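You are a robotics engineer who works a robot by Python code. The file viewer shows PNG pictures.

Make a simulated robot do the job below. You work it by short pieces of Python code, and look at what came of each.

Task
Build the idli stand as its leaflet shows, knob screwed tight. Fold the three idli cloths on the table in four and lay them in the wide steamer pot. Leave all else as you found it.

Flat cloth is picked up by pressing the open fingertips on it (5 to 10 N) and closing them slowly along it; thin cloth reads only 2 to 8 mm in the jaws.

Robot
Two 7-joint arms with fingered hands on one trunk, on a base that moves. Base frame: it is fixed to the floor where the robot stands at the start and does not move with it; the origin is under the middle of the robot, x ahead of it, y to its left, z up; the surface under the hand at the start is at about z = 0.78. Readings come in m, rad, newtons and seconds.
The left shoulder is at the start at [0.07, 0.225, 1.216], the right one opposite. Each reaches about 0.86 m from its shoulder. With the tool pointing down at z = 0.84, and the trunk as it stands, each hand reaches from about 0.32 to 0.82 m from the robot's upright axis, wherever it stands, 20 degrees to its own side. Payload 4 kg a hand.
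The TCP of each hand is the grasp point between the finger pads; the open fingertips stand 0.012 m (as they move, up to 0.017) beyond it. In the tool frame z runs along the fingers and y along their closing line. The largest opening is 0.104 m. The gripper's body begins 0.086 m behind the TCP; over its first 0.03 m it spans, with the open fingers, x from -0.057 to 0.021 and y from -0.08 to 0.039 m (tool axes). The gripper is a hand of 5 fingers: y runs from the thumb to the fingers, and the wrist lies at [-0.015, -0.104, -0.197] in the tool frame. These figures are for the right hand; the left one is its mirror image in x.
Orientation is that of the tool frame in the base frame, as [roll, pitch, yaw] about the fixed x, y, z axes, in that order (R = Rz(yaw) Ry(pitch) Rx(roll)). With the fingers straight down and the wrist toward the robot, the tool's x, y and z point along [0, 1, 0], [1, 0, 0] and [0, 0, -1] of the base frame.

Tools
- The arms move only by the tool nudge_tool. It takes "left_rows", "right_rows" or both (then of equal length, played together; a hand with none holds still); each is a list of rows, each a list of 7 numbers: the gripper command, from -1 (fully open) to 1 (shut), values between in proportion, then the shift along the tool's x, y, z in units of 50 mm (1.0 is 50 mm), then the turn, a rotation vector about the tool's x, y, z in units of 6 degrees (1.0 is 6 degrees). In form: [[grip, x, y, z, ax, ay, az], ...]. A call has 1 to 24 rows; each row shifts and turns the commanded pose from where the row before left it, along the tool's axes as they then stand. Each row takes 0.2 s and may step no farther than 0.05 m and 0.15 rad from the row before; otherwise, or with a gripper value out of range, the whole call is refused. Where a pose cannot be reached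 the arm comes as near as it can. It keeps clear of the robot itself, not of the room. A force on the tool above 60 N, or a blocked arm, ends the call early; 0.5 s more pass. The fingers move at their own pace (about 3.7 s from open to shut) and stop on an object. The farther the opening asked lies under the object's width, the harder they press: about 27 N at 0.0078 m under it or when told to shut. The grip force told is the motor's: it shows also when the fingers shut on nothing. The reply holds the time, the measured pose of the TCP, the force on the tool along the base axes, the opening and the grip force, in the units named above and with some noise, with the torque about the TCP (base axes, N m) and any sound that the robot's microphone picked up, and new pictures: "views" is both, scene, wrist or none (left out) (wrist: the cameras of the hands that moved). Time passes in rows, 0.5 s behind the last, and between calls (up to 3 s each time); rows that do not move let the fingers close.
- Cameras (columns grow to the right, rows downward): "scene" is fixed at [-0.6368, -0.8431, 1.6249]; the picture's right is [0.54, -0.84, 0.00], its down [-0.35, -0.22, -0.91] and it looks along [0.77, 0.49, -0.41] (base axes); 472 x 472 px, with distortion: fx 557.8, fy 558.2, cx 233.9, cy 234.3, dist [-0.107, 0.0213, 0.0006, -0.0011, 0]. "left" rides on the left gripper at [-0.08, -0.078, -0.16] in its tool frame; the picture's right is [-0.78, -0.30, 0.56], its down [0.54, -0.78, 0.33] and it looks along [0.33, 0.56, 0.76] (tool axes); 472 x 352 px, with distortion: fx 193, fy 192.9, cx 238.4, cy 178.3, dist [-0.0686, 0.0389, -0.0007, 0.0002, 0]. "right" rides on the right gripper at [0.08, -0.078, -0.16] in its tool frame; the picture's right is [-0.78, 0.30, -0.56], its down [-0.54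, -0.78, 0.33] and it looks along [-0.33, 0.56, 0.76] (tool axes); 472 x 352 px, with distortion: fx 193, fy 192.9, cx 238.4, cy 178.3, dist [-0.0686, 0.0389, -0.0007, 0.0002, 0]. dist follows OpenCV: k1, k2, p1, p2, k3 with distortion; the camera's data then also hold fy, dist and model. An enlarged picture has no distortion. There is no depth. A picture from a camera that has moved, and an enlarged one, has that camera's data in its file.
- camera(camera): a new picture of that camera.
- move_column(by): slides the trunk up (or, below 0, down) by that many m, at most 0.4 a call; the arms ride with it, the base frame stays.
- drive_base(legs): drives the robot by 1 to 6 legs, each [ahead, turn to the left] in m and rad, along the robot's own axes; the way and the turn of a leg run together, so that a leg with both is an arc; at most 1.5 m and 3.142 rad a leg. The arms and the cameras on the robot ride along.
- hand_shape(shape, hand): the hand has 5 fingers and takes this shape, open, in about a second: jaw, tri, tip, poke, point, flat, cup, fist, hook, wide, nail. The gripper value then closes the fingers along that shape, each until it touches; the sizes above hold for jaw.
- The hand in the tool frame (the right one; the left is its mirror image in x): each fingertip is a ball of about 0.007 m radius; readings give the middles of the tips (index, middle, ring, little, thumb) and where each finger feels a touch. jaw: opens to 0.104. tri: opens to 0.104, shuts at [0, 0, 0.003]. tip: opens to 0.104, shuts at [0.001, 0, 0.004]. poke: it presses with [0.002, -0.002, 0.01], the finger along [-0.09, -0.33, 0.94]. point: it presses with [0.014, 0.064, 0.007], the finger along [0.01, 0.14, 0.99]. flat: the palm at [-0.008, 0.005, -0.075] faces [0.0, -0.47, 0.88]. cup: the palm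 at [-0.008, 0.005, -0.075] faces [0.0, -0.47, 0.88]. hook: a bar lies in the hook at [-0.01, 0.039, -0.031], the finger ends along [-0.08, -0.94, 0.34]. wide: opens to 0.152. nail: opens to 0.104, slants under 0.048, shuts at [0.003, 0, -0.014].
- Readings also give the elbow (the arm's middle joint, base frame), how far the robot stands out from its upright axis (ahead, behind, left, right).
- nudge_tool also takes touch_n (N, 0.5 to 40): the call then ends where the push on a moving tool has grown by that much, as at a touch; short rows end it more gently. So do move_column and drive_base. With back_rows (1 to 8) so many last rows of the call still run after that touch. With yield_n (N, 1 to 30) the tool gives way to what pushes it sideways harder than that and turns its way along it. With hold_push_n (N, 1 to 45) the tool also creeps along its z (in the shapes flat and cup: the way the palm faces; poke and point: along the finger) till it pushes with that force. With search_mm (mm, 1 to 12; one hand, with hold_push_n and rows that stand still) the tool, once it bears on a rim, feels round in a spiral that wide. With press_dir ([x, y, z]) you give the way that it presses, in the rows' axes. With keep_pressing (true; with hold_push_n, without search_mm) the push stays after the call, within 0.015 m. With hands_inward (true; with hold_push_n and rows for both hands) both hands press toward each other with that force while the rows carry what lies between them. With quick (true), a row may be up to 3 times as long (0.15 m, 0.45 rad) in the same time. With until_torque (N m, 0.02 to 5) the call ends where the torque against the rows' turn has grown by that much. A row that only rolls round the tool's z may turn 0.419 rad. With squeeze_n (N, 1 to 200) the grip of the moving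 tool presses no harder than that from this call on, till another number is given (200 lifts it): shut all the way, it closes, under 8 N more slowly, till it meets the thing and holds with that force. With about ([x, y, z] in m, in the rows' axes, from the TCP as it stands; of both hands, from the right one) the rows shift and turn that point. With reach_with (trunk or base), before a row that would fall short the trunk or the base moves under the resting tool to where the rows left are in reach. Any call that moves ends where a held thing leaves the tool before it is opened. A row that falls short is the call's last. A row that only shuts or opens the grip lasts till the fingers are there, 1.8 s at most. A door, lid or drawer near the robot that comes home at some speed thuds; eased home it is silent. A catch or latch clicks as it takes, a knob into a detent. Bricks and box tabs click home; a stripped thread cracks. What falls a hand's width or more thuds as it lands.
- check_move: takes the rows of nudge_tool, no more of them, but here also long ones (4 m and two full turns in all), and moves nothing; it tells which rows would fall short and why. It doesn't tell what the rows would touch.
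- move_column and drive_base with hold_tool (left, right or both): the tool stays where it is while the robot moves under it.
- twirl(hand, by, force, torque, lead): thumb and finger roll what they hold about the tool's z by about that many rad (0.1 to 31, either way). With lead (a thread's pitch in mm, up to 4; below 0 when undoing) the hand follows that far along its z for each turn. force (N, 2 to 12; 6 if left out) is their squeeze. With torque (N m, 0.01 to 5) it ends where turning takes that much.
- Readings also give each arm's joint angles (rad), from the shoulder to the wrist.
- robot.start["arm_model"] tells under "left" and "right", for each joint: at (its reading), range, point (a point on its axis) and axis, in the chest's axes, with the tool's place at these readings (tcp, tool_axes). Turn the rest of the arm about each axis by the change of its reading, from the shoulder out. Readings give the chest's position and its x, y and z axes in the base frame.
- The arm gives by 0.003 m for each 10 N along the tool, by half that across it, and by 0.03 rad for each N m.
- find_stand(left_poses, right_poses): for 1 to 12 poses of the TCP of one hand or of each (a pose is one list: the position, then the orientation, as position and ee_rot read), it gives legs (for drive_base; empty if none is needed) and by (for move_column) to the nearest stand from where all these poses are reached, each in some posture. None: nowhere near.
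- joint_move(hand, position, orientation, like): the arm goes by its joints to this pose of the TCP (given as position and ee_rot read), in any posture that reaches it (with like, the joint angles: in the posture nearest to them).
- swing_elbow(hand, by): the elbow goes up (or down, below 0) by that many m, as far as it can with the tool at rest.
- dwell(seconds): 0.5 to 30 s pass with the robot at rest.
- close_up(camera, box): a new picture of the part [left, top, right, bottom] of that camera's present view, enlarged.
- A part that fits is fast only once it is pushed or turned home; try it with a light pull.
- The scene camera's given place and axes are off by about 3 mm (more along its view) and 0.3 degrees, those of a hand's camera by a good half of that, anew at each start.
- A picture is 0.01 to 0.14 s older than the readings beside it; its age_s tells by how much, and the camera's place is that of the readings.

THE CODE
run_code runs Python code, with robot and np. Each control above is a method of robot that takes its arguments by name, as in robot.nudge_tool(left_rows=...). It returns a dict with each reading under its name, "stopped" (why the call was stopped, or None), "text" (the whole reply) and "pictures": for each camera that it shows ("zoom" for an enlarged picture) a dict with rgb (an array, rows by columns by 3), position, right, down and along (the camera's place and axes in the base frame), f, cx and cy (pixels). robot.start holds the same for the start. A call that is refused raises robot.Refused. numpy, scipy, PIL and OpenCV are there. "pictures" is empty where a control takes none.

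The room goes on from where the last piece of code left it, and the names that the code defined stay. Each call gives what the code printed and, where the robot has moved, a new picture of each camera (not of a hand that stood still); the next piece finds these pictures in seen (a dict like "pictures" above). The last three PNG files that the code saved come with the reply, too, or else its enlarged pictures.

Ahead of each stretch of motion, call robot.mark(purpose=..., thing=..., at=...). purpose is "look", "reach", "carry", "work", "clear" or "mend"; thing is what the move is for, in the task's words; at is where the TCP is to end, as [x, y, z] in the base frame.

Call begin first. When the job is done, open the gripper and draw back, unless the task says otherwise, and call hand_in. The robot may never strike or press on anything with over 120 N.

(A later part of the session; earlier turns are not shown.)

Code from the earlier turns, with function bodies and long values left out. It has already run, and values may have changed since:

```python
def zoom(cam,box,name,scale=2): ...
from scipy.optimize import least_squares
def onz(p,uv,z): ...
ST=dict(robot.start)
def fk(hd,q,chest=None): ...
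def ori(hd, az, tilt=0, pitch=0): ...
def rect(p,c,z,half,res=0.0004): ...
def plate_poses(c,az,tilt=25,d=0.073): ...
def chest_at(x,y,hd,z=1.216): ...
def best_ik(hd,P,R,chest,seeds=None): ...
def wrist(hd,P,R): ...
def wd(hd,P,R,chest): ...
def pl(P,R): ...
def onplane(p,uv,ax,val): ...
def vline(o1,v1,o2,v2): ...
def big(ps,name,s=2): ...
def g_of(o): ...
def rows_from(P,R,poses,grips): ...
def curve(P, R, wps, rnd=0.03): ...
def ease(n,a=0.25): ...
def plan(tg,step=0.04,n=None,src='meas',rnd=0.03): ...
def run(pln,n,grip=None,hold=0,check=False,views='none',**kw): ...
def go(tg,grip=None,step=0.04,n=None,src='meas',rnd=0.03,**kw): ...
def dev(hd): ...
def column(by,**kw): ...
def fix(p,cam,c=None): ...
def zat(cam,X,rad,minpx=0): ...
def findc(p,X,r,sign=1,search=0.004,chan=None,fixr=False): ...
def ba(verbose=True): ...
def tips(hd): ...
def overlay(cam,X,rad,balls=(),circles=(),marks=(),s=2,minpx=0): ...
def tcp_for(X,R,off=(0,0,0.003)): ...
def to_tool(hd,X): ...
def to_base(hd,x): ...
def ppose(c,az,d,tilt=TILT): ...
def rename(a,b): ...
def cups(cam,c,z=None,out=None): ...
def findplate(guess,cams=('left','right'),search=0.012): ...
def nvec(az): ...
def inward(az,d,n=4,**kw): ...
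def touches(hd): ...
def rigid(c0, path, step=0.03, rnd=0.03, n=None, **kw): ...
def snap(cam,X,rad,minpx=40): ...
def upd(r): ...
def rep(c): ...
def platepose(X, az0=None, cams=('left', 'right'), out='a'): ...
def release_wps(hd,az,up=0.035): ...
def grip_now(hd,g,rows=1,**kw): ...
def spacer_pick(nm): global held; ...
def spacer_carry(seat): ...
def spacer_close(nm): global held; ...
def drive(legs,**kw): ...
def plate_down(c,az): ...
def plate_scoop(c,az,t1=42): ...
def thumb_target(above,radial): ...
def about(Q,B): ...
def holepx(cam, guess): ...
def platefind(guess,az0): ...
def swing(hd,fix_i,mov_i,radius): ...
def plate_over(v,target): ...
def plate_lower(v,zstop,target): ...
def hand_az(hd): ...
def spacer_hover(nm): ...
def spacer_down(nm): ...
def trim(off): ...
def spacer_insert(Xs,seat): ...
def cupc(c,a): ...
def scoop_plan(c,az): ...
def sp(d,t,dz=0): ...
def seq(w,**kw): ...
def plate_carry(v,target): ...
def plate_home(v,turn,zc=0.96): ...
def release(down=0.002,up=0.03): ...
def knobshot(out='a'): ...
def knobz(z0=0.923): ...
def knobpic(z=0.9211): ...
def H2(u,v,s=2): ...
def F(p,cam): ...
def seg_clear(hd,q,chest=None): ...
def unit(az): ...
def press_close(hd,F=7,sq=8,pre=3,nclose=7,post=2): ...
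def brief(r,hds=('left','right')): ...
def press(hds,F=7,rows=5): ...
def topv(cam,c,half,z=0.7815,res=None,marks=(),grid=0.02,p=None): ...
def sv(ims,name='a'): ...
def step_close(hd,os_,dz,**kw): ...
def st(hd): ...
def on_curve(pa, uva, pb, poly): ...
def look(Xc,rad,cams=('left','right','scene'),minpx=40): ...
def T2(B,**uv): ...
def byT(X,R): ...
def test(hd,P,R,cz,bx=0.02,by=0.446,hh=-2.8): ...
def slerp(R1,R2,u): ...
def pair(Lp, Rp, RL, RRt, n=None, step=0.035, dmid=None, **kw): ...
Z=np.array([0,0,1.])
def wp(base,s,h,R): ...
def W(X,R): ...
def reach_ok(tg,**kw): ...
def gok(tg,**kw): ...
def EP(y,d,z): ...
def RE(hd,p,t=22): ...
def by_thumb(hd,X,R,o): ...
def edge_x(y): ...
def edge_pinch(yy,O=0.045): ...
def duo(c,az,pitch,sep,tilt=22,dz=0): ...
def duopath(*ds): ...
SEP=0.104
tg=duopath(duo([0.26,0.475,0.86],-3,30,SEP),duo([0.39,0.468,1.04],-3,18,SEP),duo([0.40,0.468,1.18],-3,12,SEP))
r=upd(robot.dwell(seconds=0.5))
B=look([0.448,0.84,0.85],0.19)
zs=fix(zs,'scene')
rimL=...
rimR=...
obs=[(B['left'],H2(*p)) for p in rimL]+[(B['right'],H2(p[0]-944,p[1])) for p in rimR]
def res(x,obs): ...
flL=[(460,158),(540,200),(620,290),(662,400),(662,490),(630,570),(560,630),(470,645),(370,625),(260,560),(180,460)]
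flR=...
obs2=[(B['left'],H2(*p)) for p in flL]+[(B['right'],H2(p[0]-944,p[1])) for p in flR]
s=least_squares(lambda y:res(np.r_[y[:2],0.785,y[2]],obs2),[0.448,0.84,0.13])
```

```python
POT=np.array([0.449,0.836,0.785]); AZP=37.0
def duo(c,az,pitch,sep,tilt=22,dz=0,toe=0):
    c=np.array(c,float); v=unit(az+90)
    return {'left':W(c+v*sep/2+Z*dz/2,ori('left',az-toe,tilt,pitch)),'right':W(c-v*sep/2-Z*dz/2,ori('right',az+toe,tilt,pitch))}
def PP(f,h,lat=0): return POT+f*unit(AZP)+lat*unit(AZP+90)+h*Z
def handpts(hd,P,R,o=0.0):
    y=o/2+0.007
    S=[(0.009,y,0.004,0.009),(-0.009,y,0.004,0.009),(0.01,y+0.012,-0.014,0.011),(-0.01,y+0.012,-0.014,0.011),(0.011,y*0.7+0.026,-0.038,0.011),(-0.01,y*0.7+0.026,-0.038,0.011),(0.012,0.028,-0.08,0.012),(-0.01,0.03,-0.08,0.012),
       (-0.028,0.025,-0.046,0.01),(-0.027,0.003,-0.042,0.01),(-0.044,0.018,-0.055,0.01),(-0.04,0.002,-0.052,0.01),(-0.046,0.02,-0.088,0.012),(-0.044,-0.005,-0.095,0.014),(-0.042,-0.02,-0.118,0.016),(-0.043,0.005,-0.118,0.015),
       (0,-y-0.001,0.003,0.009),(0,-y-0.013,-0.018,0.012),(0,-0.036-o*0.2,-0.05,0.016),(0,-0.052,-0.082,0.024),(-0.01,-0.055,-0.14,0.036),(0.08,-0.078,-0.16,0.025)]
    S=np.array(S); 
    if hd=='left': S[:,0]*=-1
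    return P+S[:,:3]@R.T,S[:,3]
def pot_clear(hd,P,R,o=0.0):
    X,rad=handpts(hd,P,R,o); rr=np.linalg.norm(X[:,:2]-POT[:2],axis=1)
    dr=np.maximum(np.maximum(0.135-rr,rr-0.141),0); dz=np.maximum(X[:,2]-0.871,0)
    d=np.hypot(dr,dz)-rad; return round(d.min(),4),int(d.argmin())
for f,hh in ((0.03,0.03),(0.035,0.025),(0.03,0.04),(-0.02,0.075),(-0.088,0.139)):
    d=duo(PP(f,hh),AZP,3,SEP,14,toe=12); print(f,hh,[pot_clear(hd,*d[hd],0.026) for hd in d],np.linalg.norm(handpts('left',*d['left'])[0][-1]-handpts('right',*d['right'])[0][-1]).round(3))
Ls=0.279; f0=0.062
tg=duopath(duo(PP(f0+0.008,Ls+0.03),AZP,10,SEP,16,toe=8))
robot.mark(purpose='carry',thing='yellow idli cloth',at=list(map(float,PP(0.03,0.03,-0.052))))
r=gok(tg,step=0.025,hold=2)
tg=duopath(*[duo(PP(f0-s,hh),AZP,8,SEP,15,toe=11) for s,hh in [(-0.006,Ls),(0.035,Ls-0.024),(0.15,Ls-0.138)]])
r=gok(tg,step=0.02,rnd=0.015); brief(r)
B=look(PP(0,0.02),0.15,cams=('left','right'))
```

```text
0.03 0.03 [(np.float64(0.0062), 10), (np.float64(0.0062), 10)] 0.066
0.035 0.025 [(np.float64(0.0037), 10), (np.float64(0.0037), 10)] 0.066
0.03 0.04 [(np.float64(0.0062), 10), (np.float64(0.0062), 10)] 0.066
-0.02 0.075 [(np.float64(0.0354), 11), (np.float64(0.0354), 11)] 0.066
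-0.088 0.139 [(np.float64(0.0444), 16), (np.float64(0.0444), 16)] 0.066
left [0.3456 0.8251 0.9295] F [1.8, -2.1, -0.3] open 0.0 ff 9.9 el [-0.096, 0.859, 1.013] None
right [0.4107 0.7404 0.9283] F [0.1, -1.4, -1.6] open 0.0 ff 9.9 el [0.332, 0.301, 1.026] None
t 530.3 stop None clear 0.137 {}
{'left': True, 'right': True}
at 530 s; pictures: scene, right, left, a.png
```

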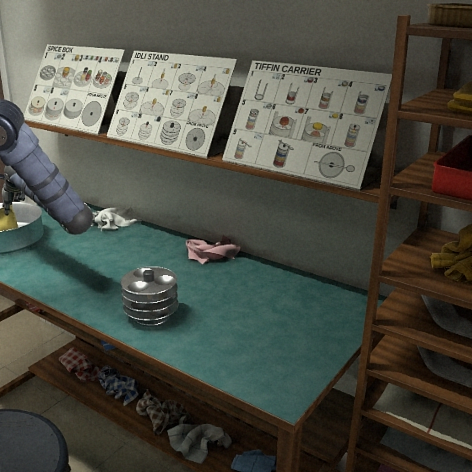

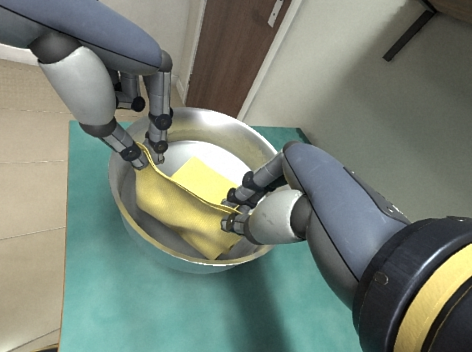

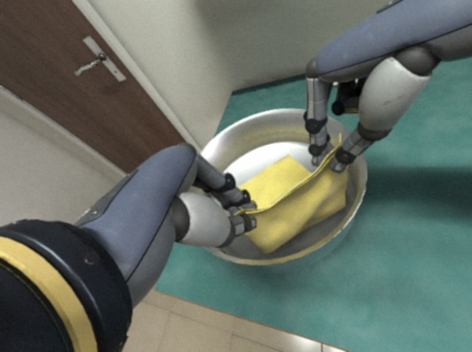

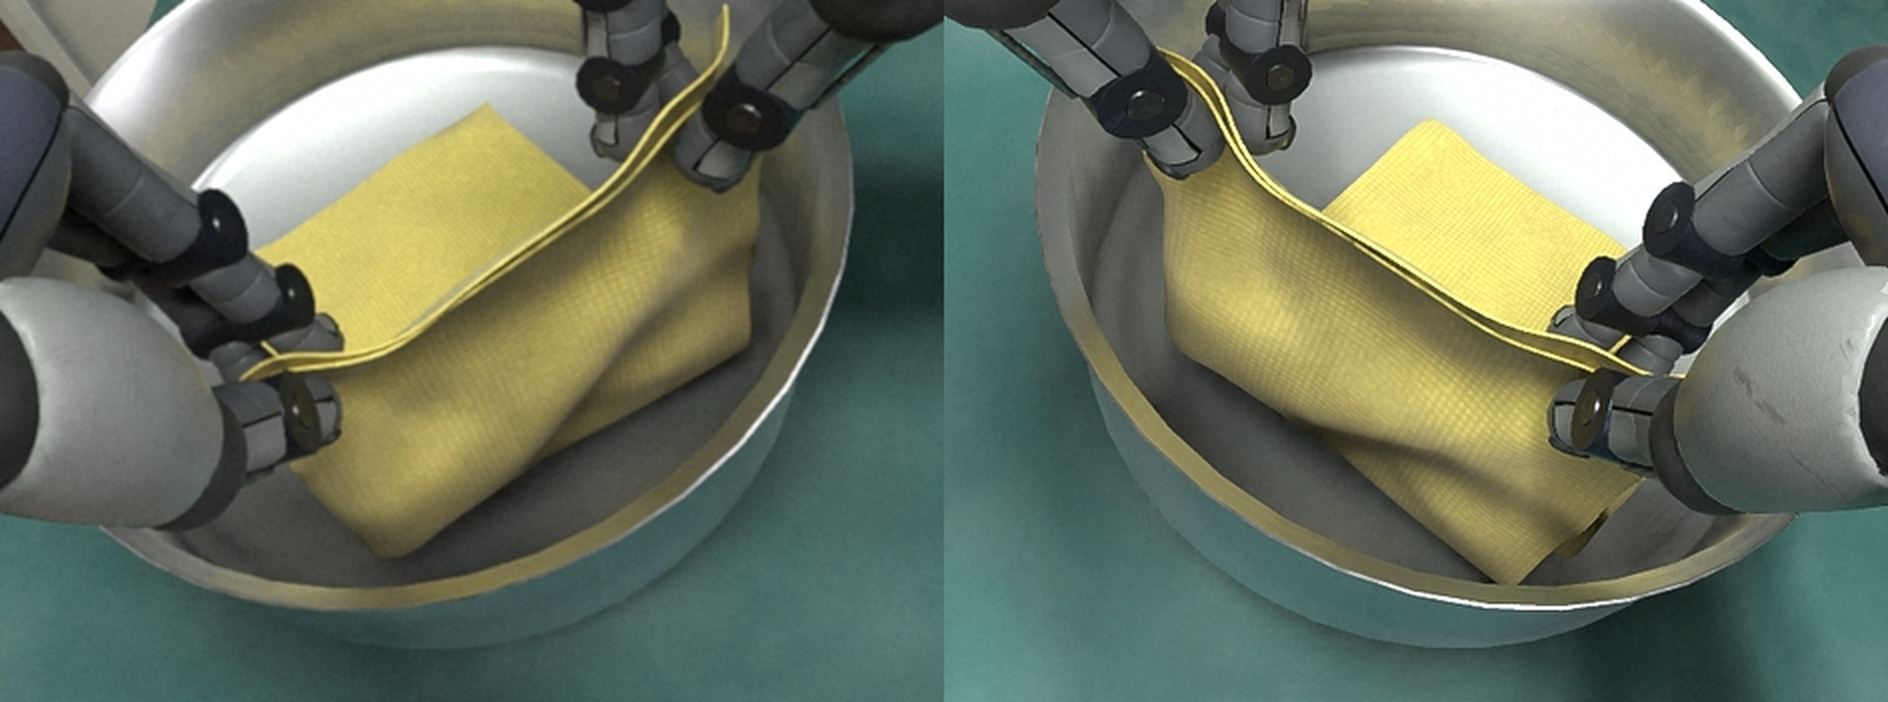

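```python
def FL(X): d=np.array(X)-POT; return np.round([d@unit(AZP),d@unit(AZP+90),d[2]],4)
for z in (0.787,0.792):
    print('R corner',FL(onz(B['left'],H2(488,102),z)),'L corner',FL(onz(B['right'],H2(1430-944,118),z)))
    print([FL(onz(B['left'],H2(*uv),z)) for uv in [(400,155),(260,250),(590,188)]],[FL(onz(B['right'],H2(u-944,v),z)) for u,v in [(1540,188),(1622,247),(1325,210)]])
print('fold R',FL(T2(B,left=(750,345),right=(1512-944,587))[0]))
```

```text
R corner [ 0.0634 -0.0798  0.002 ] L corner [0.0658 0.0655 0.002 ]
[array([ 0.0662, -0.033 ,  0.002 ]), array([0.0652, 0.0451, 0.002 ]), array([-0.0047, -0.0816,  0.002 ])] [array([0.0677, 0.0053, 0.002 ]), array([ 0.0657, -0.0417,  0.002 ]), array([-0.0065,  0.0675,  0.002 ])]
R corner [ 0.0592 -0.0779  0.007 ] L corner [0.0614 0.0638 0.007 ]
[array([ 0.0619, -0.0318,  0.007 ]), array([0.061, 0.045, 0.007]), array([-0.0078, -0.0796,  0.007 ])] [array([0.0634, 0.0046, 0.007 ]), array([ 0.0614, -0.0416,  0.007 ]), array([-0.0097,  0.0658,  0.007 ])]
fold R [-0.0957 -0.0716  0.0188]
at 530 s; pictures: none, as the robot has not moved
```

```python
for t,toe in ((14,12),(11,14),(8,18)):
    d=duo(PP(0.038,0.034,-0.004),AZP,0,SEP,t,toe=toe); print(t,toe,[pot_clear(hd,*d[hd],0.026) for hd in d],np.linalg.norm(handpts('left',*d['left'])[0][-1]-handpts('right',*d['right'])[0][-1]).round(3))
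tg=duopath(duo(PP(-0.035,0.122,-0.002),AZP,5,SEP,13,toe=13),duo(PP(0.012,0.078,-0.003),AZP,2,SEP,11,toe=14),duo(PP(0.038,0.034,-0.004),AZP,0,SEP,11,toe=14))
robot.mark(purpose='work',thing='yellow idli cloth',at=list(map(float,tg['right'][-1][0])))
r=gok(tg,step=0.018,rnd=0.02); brief(r)
B=look(PP(0,0.02),0.13,cams=('left','right'))
```

```text
14 12 [(np.float64(0.0046), 10), (np.float64(-0.0021), 10)] 0.062
11 14 [(np.float64(0.0068), 10), (np.float64(0.0002), 10)] 0.05
8 18 [(np.float64(0.0091), 10), (np.float64(0.0027), 10)] 0.045
left [0.4509 0.8979 0.8219] F [0.2, -1.7, -0.8] open 0.0 ff 9.9 el [0.028, 0.867, 1.045] None
right [0.5136 0.8138 0.8221] F [-1.7, 2.6, -0.3] open 0.0 ff 4.9 el [0.37, 0.414, 1.046] [None, None, None, [-0.0517, 0.015, -0.055], None]
t 533.6 stop None clear 0.247 {}
{'left': True, 'right': True}
at 534 s; pictures: scene, right, left, a.png
```

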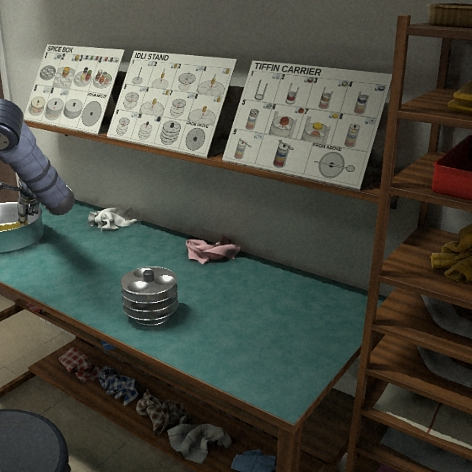

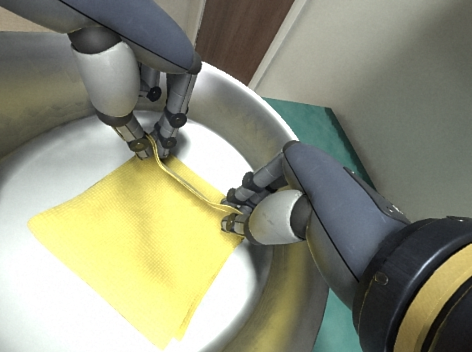

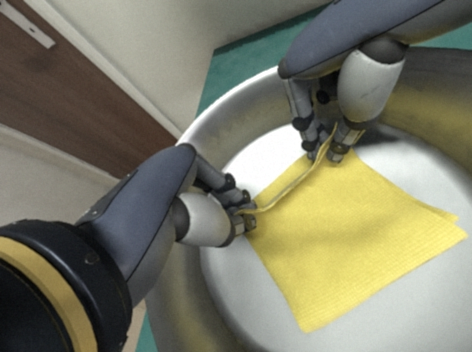

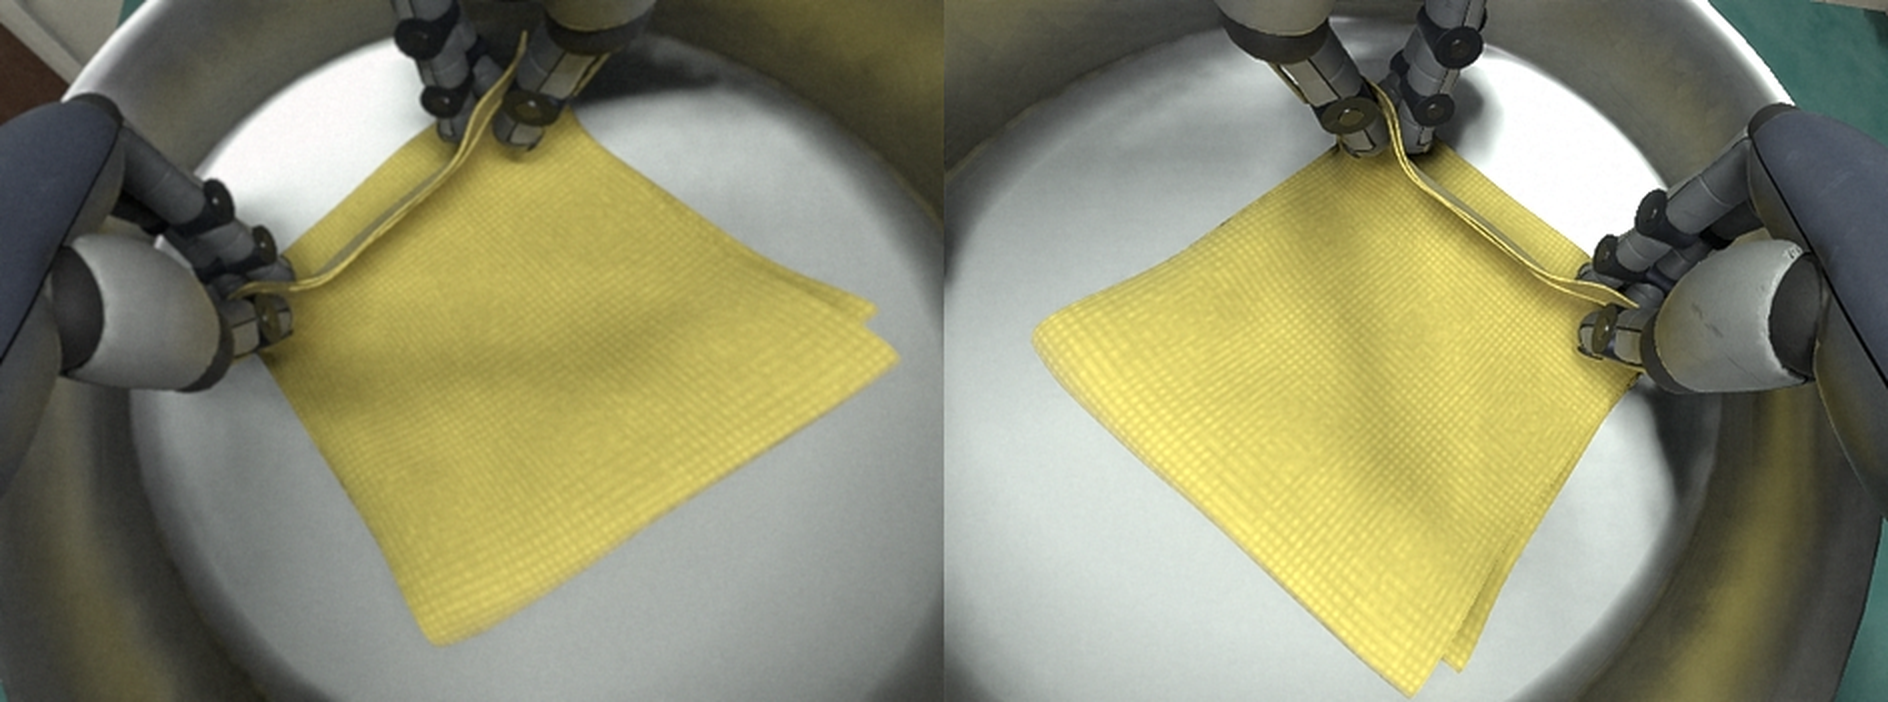

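```python
print('spine R',FL(T2(B,left=(900,360),right=(1411-944,697))[0]),'spine L',FL(T2(B,left=(437,645),right=(1033-944,338))[0]))
print([FL(onz(B['left'],H2(*uv),0.788)) for uv in [(290,250),(360,185),(430,130)]])
```

```text
spine R [-0.0771 -0.072   0.0202] spine L [-0.0669  0.0647  0.0137]
[array([0.0617, 0.0295, 0.003 ]), array([ 0.0645, -0.0112,  0.003 ]), array([ 0.0635, -0.0485,  0.003 ])]
at 534 s; pictures: none, as the robot has not moved
```

```python
robot.mark(purpose='clear',thing='yellow idli cloth',at=list(map(float,PP(0.0,0.16,-0.06))))
r=go(duopath(duo(PP(0.037,0.036,-0.001),AZP,0,SEP,11,toe=14)),n=3,grip={'left':g_of(0.028),'right':g_of(0.028)},hold=3)
r=gok(duopath(duo(PP(0.034,0.09,0),AZP,0,SEP,12,toe=14),duo(PP(0.02,0.16,0),AZP,0,0.12,14,toe=12)),step=0.025); brief(r)
B=look(PP(0,0.01),0.13,cams=('left','right'))
```

```text
left [0.4277 0.8962 0.9485] F [-0.5, -3.6, -1.9] open 0.0297 ff 0.1 el [0.006, 0.9, 1.055] None
right [0.5013 0.7999 0.9483] F [2.0, -0.5, -1.0] open 0.029 ff 0.1 el [0.395, 0.389, 1.062] None
t 537.4 stop None clear 0.234 {}
{'left': True, 'right': True}
at 537 s; pictures: scene, right, left, a.png
```

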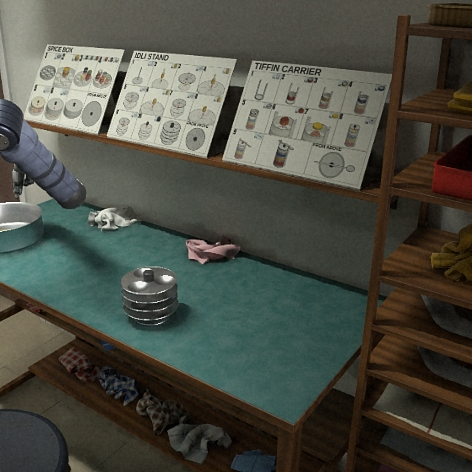

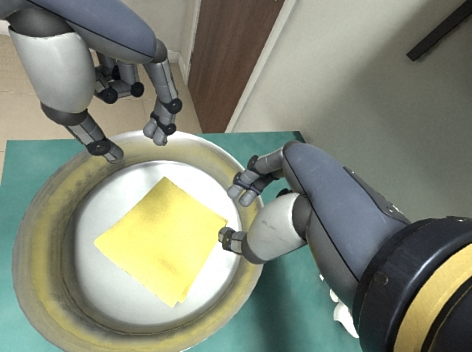

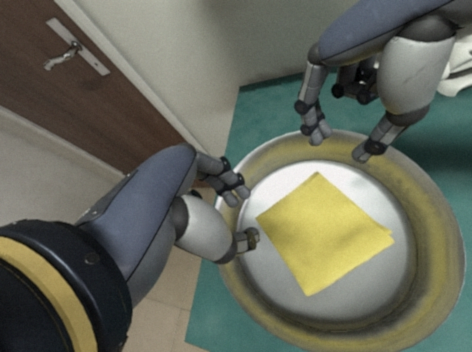

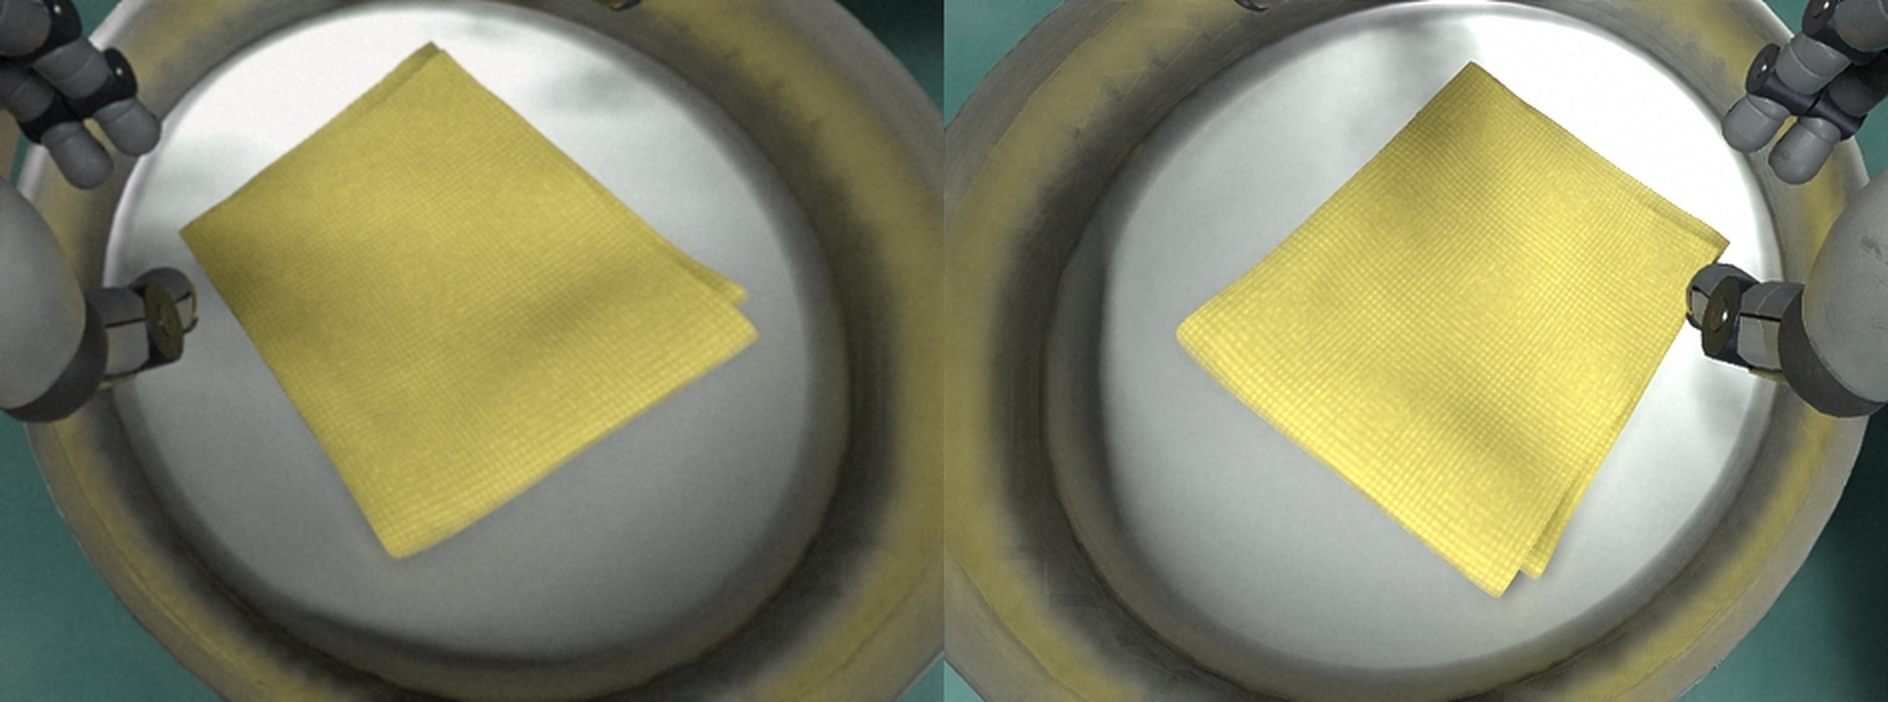

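```python
robot.mark(purpose='reach',thing='white idli cloth',at=[0.60,0.45,0.87])
r=drive([[0.035,-0.665]]); brief(r)
tg={'left':[(np.array([0.58,0.66,0.97]),ori('left',-10,20,0))],'right':[(np.array([0.60,0.44,0.955]),ori('right',25,20,0))]}
B=look([0.77,0.63,0.80],0.14)
```

```text
base [0.0194, 0.5114, 0.01] None
left [0.6101 0.5566 0.9487] F [-1.9, -2.6, -0.2] open 0.0297 ff 0.1 el [0.279, 0.816, 1.055] None
right [0.6096 0.4356 0.9482] F [0.7, -0.8, -1.4] open 0.029 ff 0.1 el [0.275, 0.174, 1.062] None
t 539.7 stop None clear 0.095 {}
{'left': True, 'right': True, 'scene': True}
at 540 s; pictures: scene, right, left, a.png, b.png
```

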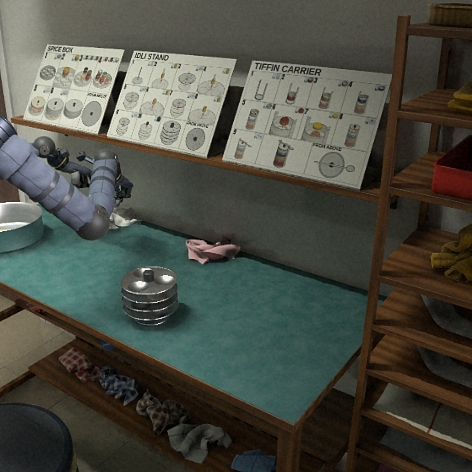

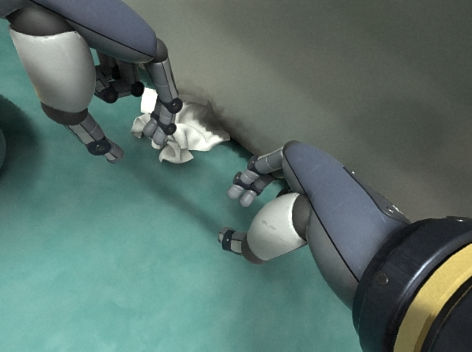

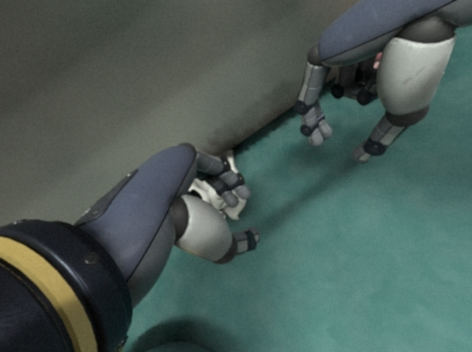

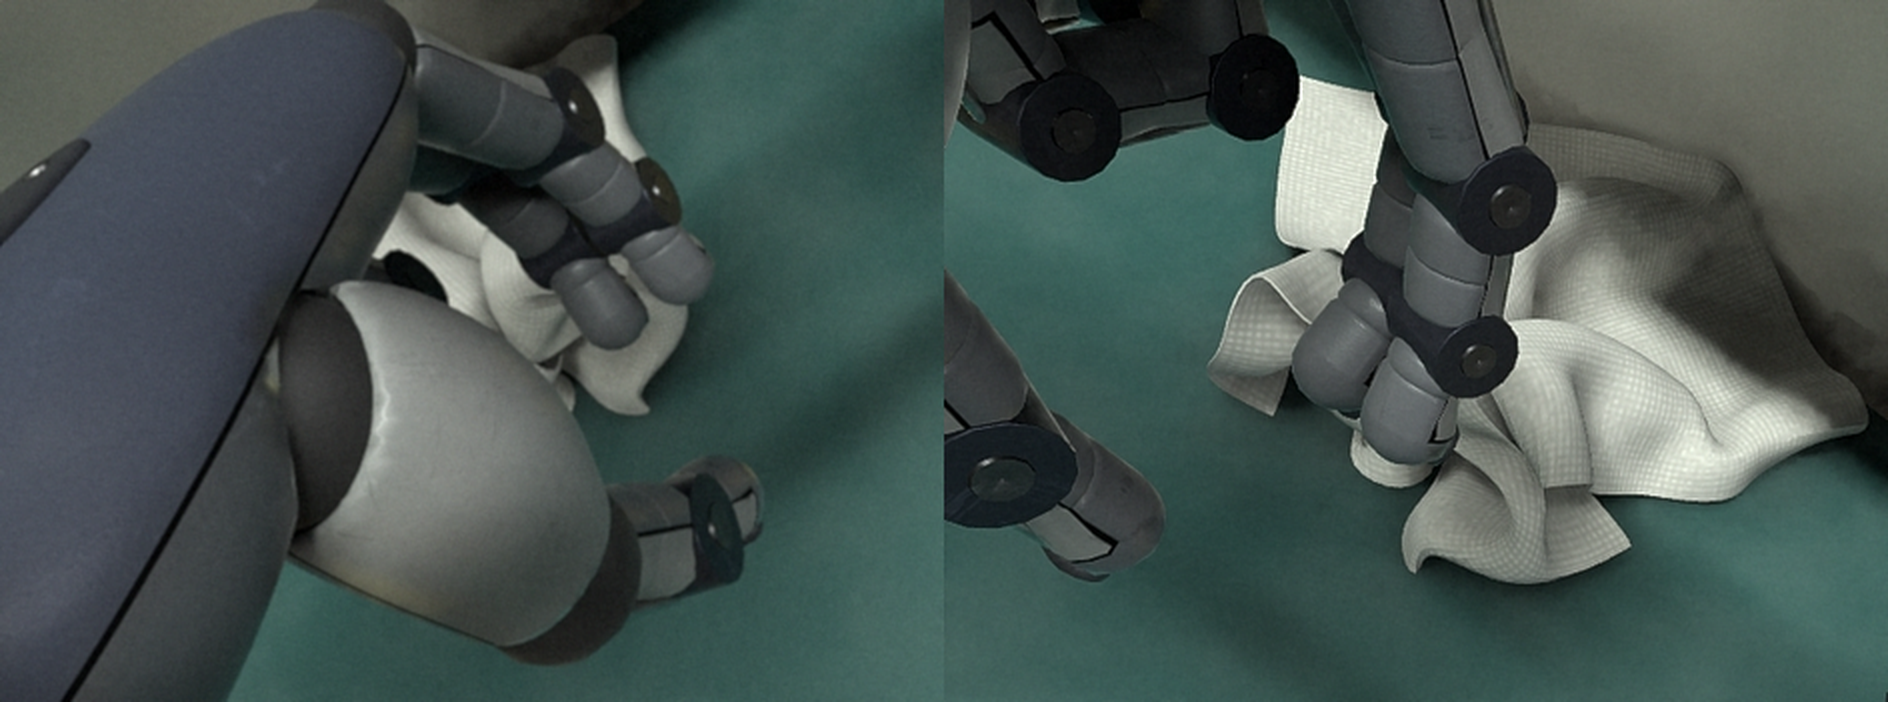

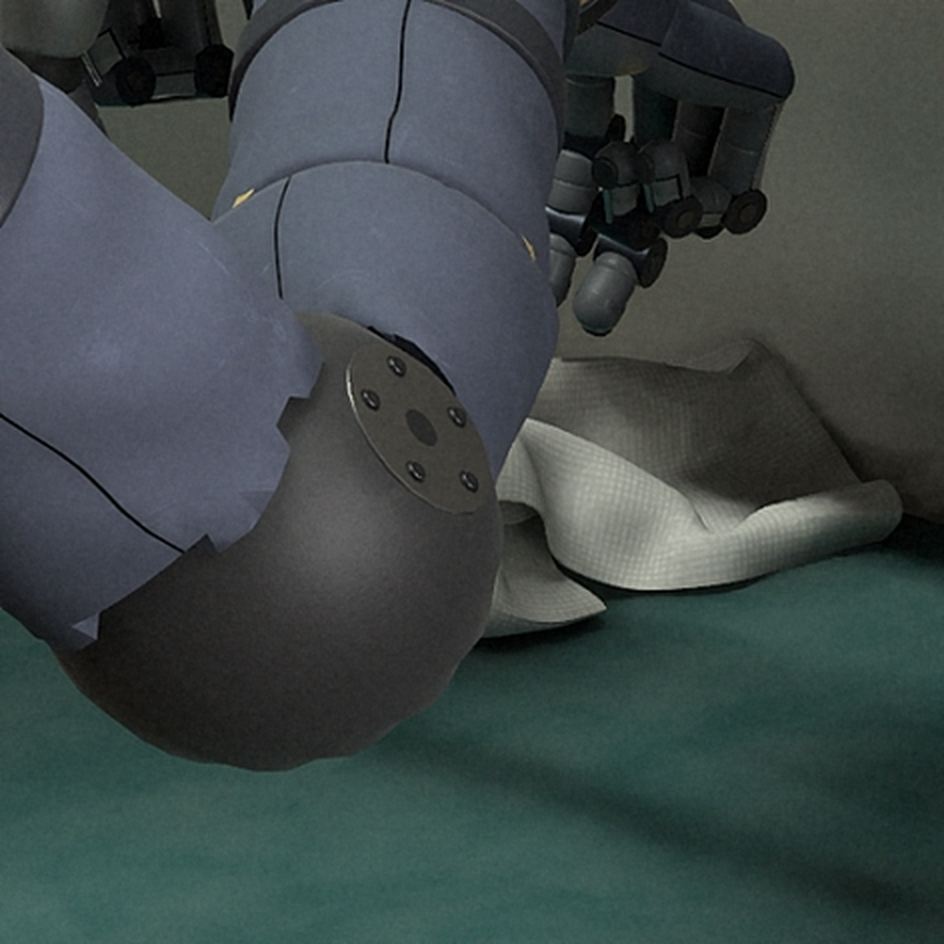

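```python
def arm_pot(hd):
    P,R,pts=fk(hd,ST[hd+'_joint angles']); out=[]
    for a,b,rad in ((pts[1],pts[3],0.06),(pts[3],pts[5],0.055)):
        S=a+(b-a)*np.linspace(0,1,15)[:,None]
        dr=np.maximum(np.linalg.norm(S[:,:2]-POT[:2],axis=1)-0.141,0); dz=np.maximum(S[:,2]-0.871,0)
        out.append(np.hypot(dr,dz).min()-rad)
    return round(min(out),3)
tg={'left':[(np.array([0.635,0.71,0.955]),ori('left',-20,12,0))],'right':[(np.array([0.645,0.50,0.955]),ori('right',30,10,0))]}
r=gok(tg); brief(r); print(arm_pot('left'))
r=column(-0.08); brief(r); print(arm_pot('left'))
B=look([0.76,0.63,0.80],0.13)
```

```text
left [0.6352 0.71   0.9555] F [-1.6, -0.4, -0.2] open 0.0297 ff 0.0 el [0.268, 0.9, 1.089] None
right [0.6452 0.5002 0.955 ] F [-1.5, -0.4, -1.9] open 0.029 ff 0.1 el [0.332, 0.225, 1.094] None
t 541.2 stop None clear 0.136 {}
0.164
left [0.6348 0.7097 0.8764] F [-1.7, -1.4, 0.9] open 0.0297 ff 0.0 el [0.268, 0.901, 1.01] None
right [0.6453 0.4998 0.8761] F [0.2, -2.0, -0.8] open 0.029 ff 0.0 el [0.332, 0.224, 1.015] None
t 542.7 stop None clear 0.071 {}
0.089
{'left': True, 'right': True, 'scene': True}
at 543 s; pictures: scene, right, left, a.png, b.png
```

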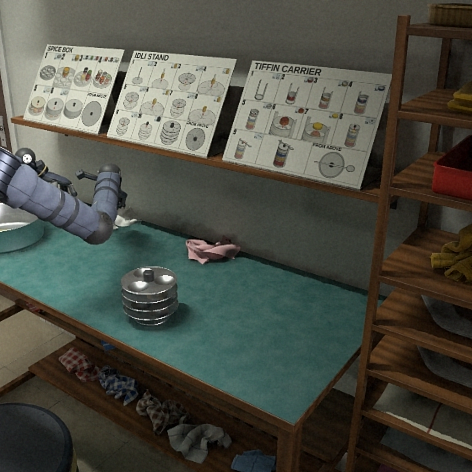

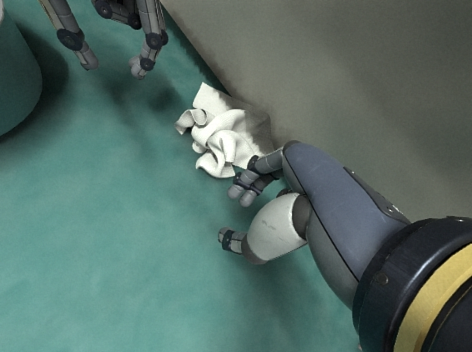

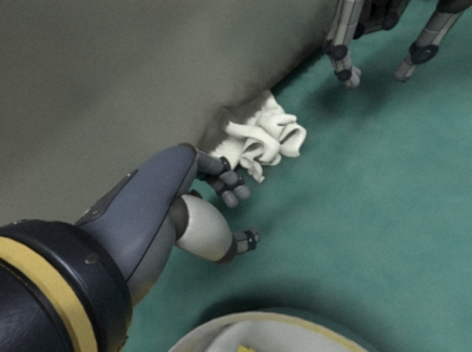

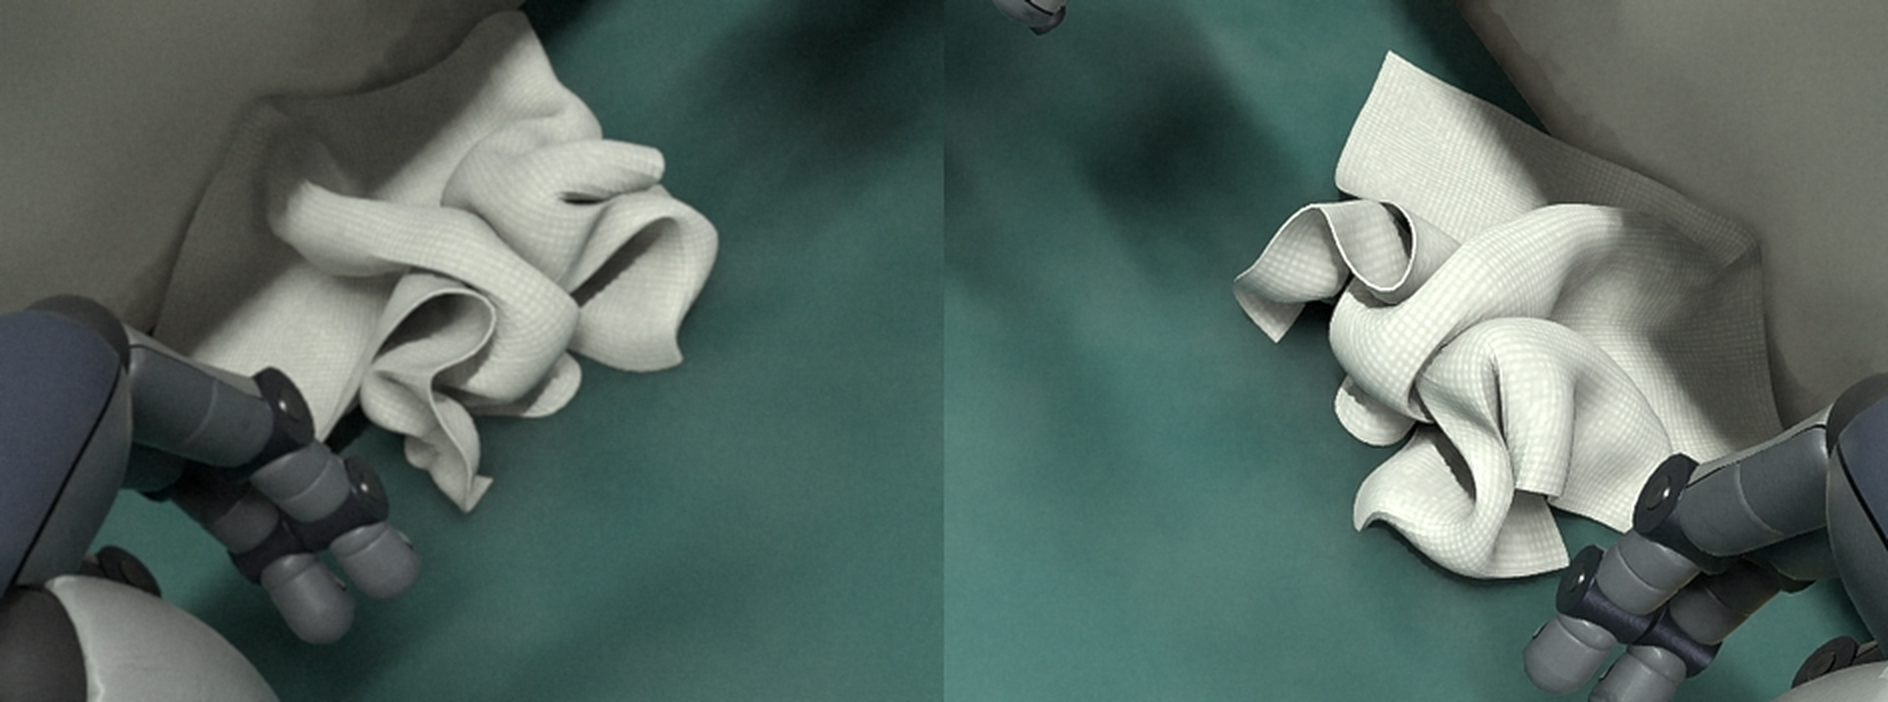

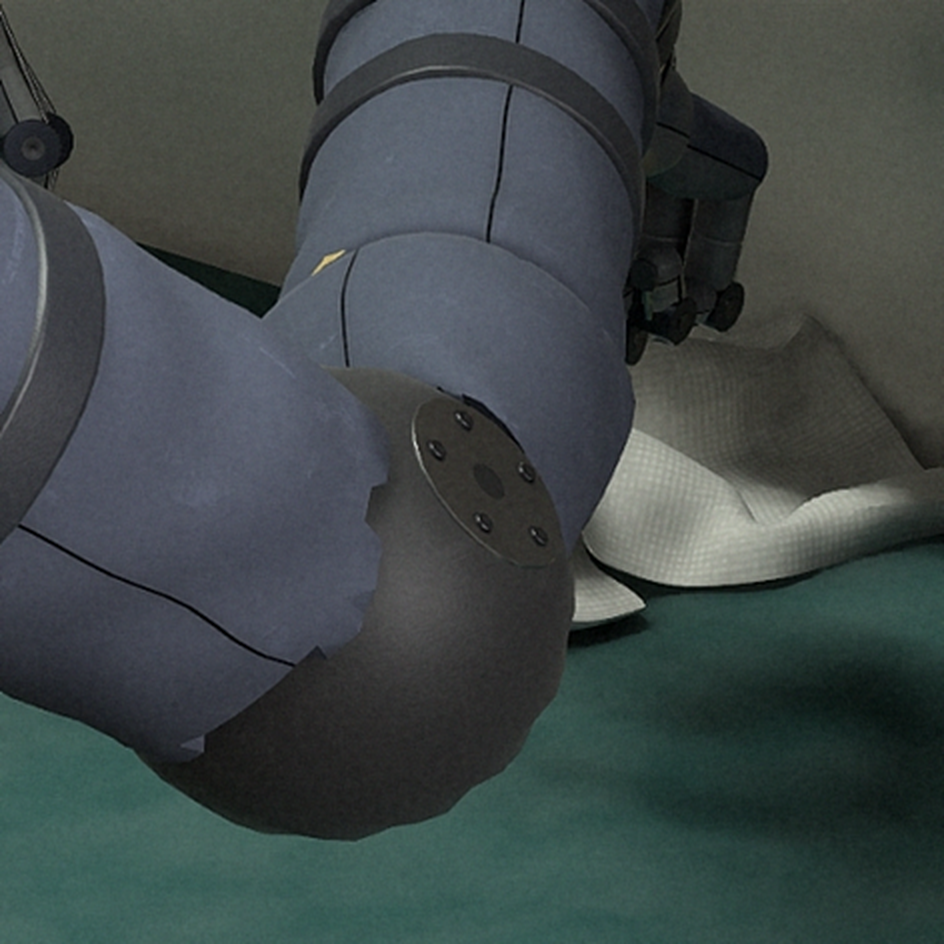

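```python
WB=B
Wa={c:fix(zat(c,np.array([0.715,0.655,0.80]),0.05,45),c) for c in ('left','right')}
Wb={c:fix(zat(c,np.array([0.72,0.575,0.795]),0.05,45),c) for c in ('left','right')}
big(list(Wa.values()),'a',2); big(list(Wb.values()),'b',2)
```

```text
at 543 s; pictures: a.png, b.png
```

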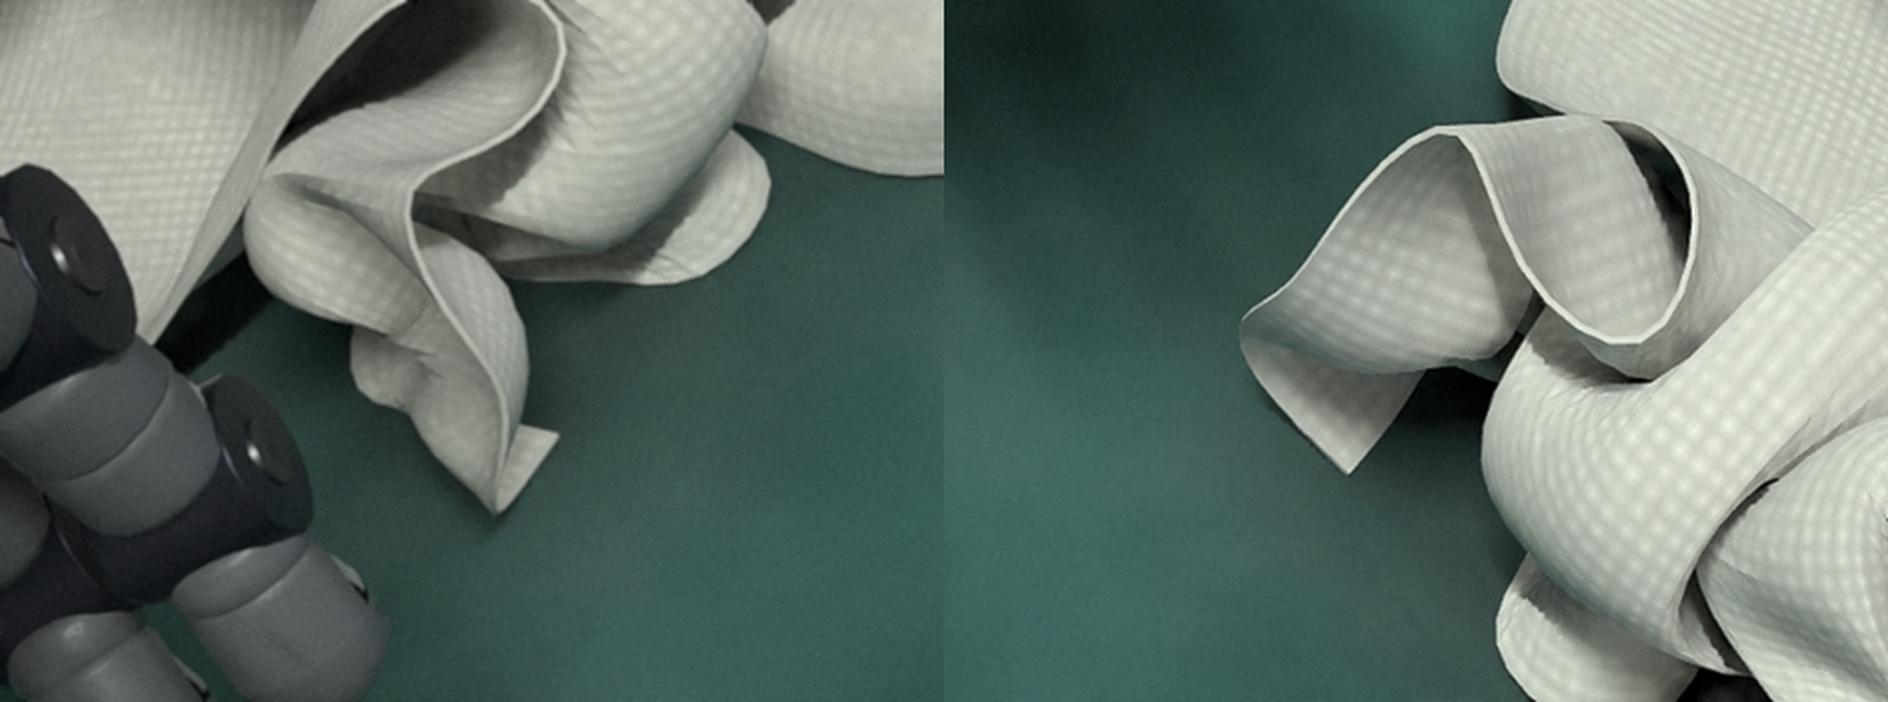

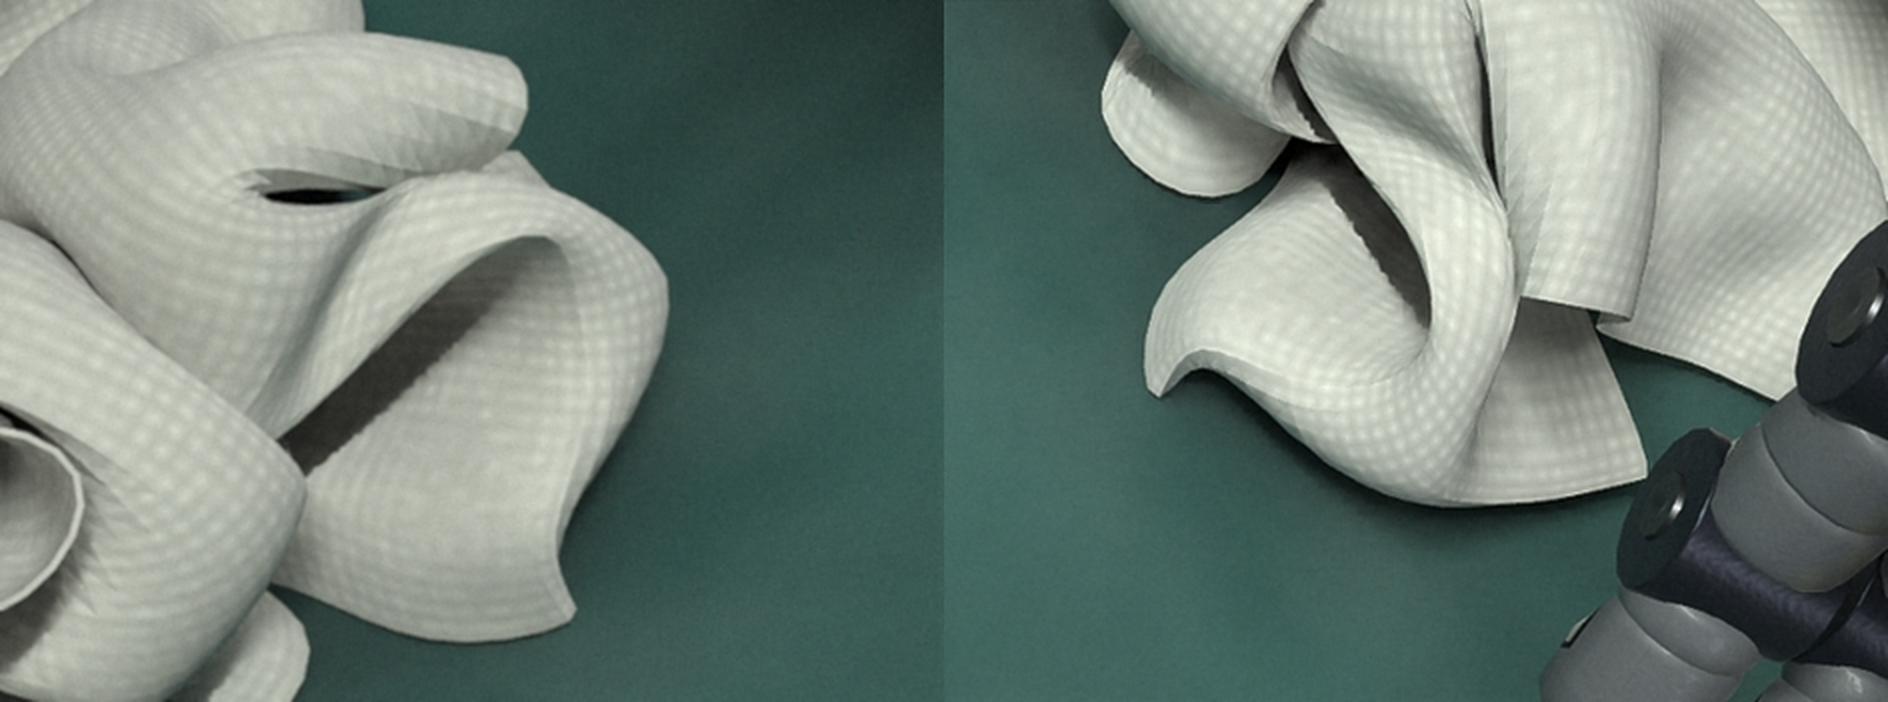

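```python
Wb['scene']=fix(zat('scene',np.array([0.73,0.555,0.79]),0.035,25),'scene'); big([Wb['scene']],'b',2)
print('W3',T2(Wb,left=(518,152),right=(1645-944,477)))
print('W3b',T2(Wb,left=(574,615),right=(1160-944,398)))
s=WB['scene']
bot=[H2(u-944,v) for u,v in [(1645,477),(1590,490),(1510,503),(1440,506),(1380,490),(1300,440),(1240,385),(1200,365)]]
for uv in [(640,611),(610,622),(575,628)]: print('bottom',on_curve(s,H2(*uv),Wb['right'],bot))
rt=[H2(u-944,v) for u,v in [(1645,470),(1625,410),(1605,350),(1590,310)]]
for uv in [(630,590),(610,575),(590,560)]: print('right',on_curve(s,H2(*uv),Wb['right'],rt))
print('tube',T2(Wb,left=(522,70),right=(1632-944,318)))
print('W2',T2(Wa,left=(559,434),right=(1349-944,474)),'bend',T2(Wa,left=(496,513),right=(1241-944,335)),'peak',T2(Wa,left=(410,195),right=(1445-944,130)))
eA=[H2(u-944,v) for u,v in [(1241,335),(1255,305),(1290,283),(1330,225),(1380,170),(1445,130)]]
for uv in [(503,440),(498,395),(470,350),(440,300),(418,250)]: print('A',on_curve(Wa['left'],H2(*uv),Wa['right'],eA))
print('crest pts',[on_curve(Wb['left'],H2(*uv),Wb['right'],[H2(u-944,v) for u,v in [(1200,350),(1290,385),(1380,410),(1450,380),(1480,300),(1470,220)]]) for uv in [(560,520),(585,420),(600,320),(560,225)]])
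```

```text
W3 (array([0.7364, 0.5468, 0.7874]), [[0.2, 0.2], [0.2, -0.2]])
W3b (array([0.6897, 0.5884, 0.7801]), [[-0.6, -0.6], [-0.6, 0.5]])
bottom (array([0.7354, 0.5473, 0.7866]), np.float64(0.1))
bottom (array([0.7267, 0.5502, 0.7859]), np.float64(0.3))
bottom (array([0.7167, 0.5534, 0.7871]), np.float64(0.1))
right (array([0.733 , 0.5479, 0.7936]), np.float64(0.1))
right (array([0.7379, 0.5599, 0.7935]), np.float64(0.1))
right (array([0.7389, 0.568 , 0.7957]), np.float64(1.8))
tube (array([0.7207, 0.5576, 0.8229]), [[-5.9, -6.7], [-6.7, 4.9]])
W2 (array([0.7044, 0.6528, 0.7812]), [[-0.0, -0.0], [-0.0, 0.0]]) bend (array([0.6961, 0.6669, 0.7933]), [[-1.8, -1.9], [-2.3, 1.6]]) peak (array([0.7042, 0.653 , 0.8395]), [[0.9, 1.0], [1.1, -0.9]])
A (array([0.6938, 0.6616, 0.8071]), np.float64(0.3))
A (array([0.6948, 0.659 , 0.8134]), np.float64(0.5))
A (array([0.6971, 0.6584, 0.8207]), np.float64(0.2))
A (array([0.7   , 0.6575, 0.8276]), np.float64(0.2))
A (array([0.7029, 0.6559, 0.8334]), np.float64(0.0))
crest pts [(array([0.6917, 0.5858, 0.7941]), np.float64(0.1)), (array([0.6965, 0.5762, 0.7978]), np.float64(0.2)), (array([0.7015, 0.5678, 0.8026]), np.float64(0.5)), (array([0.7071, 0.5662, 0.8131]), np.float64(0.6))]
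at 543 s; pictures: b.png
```

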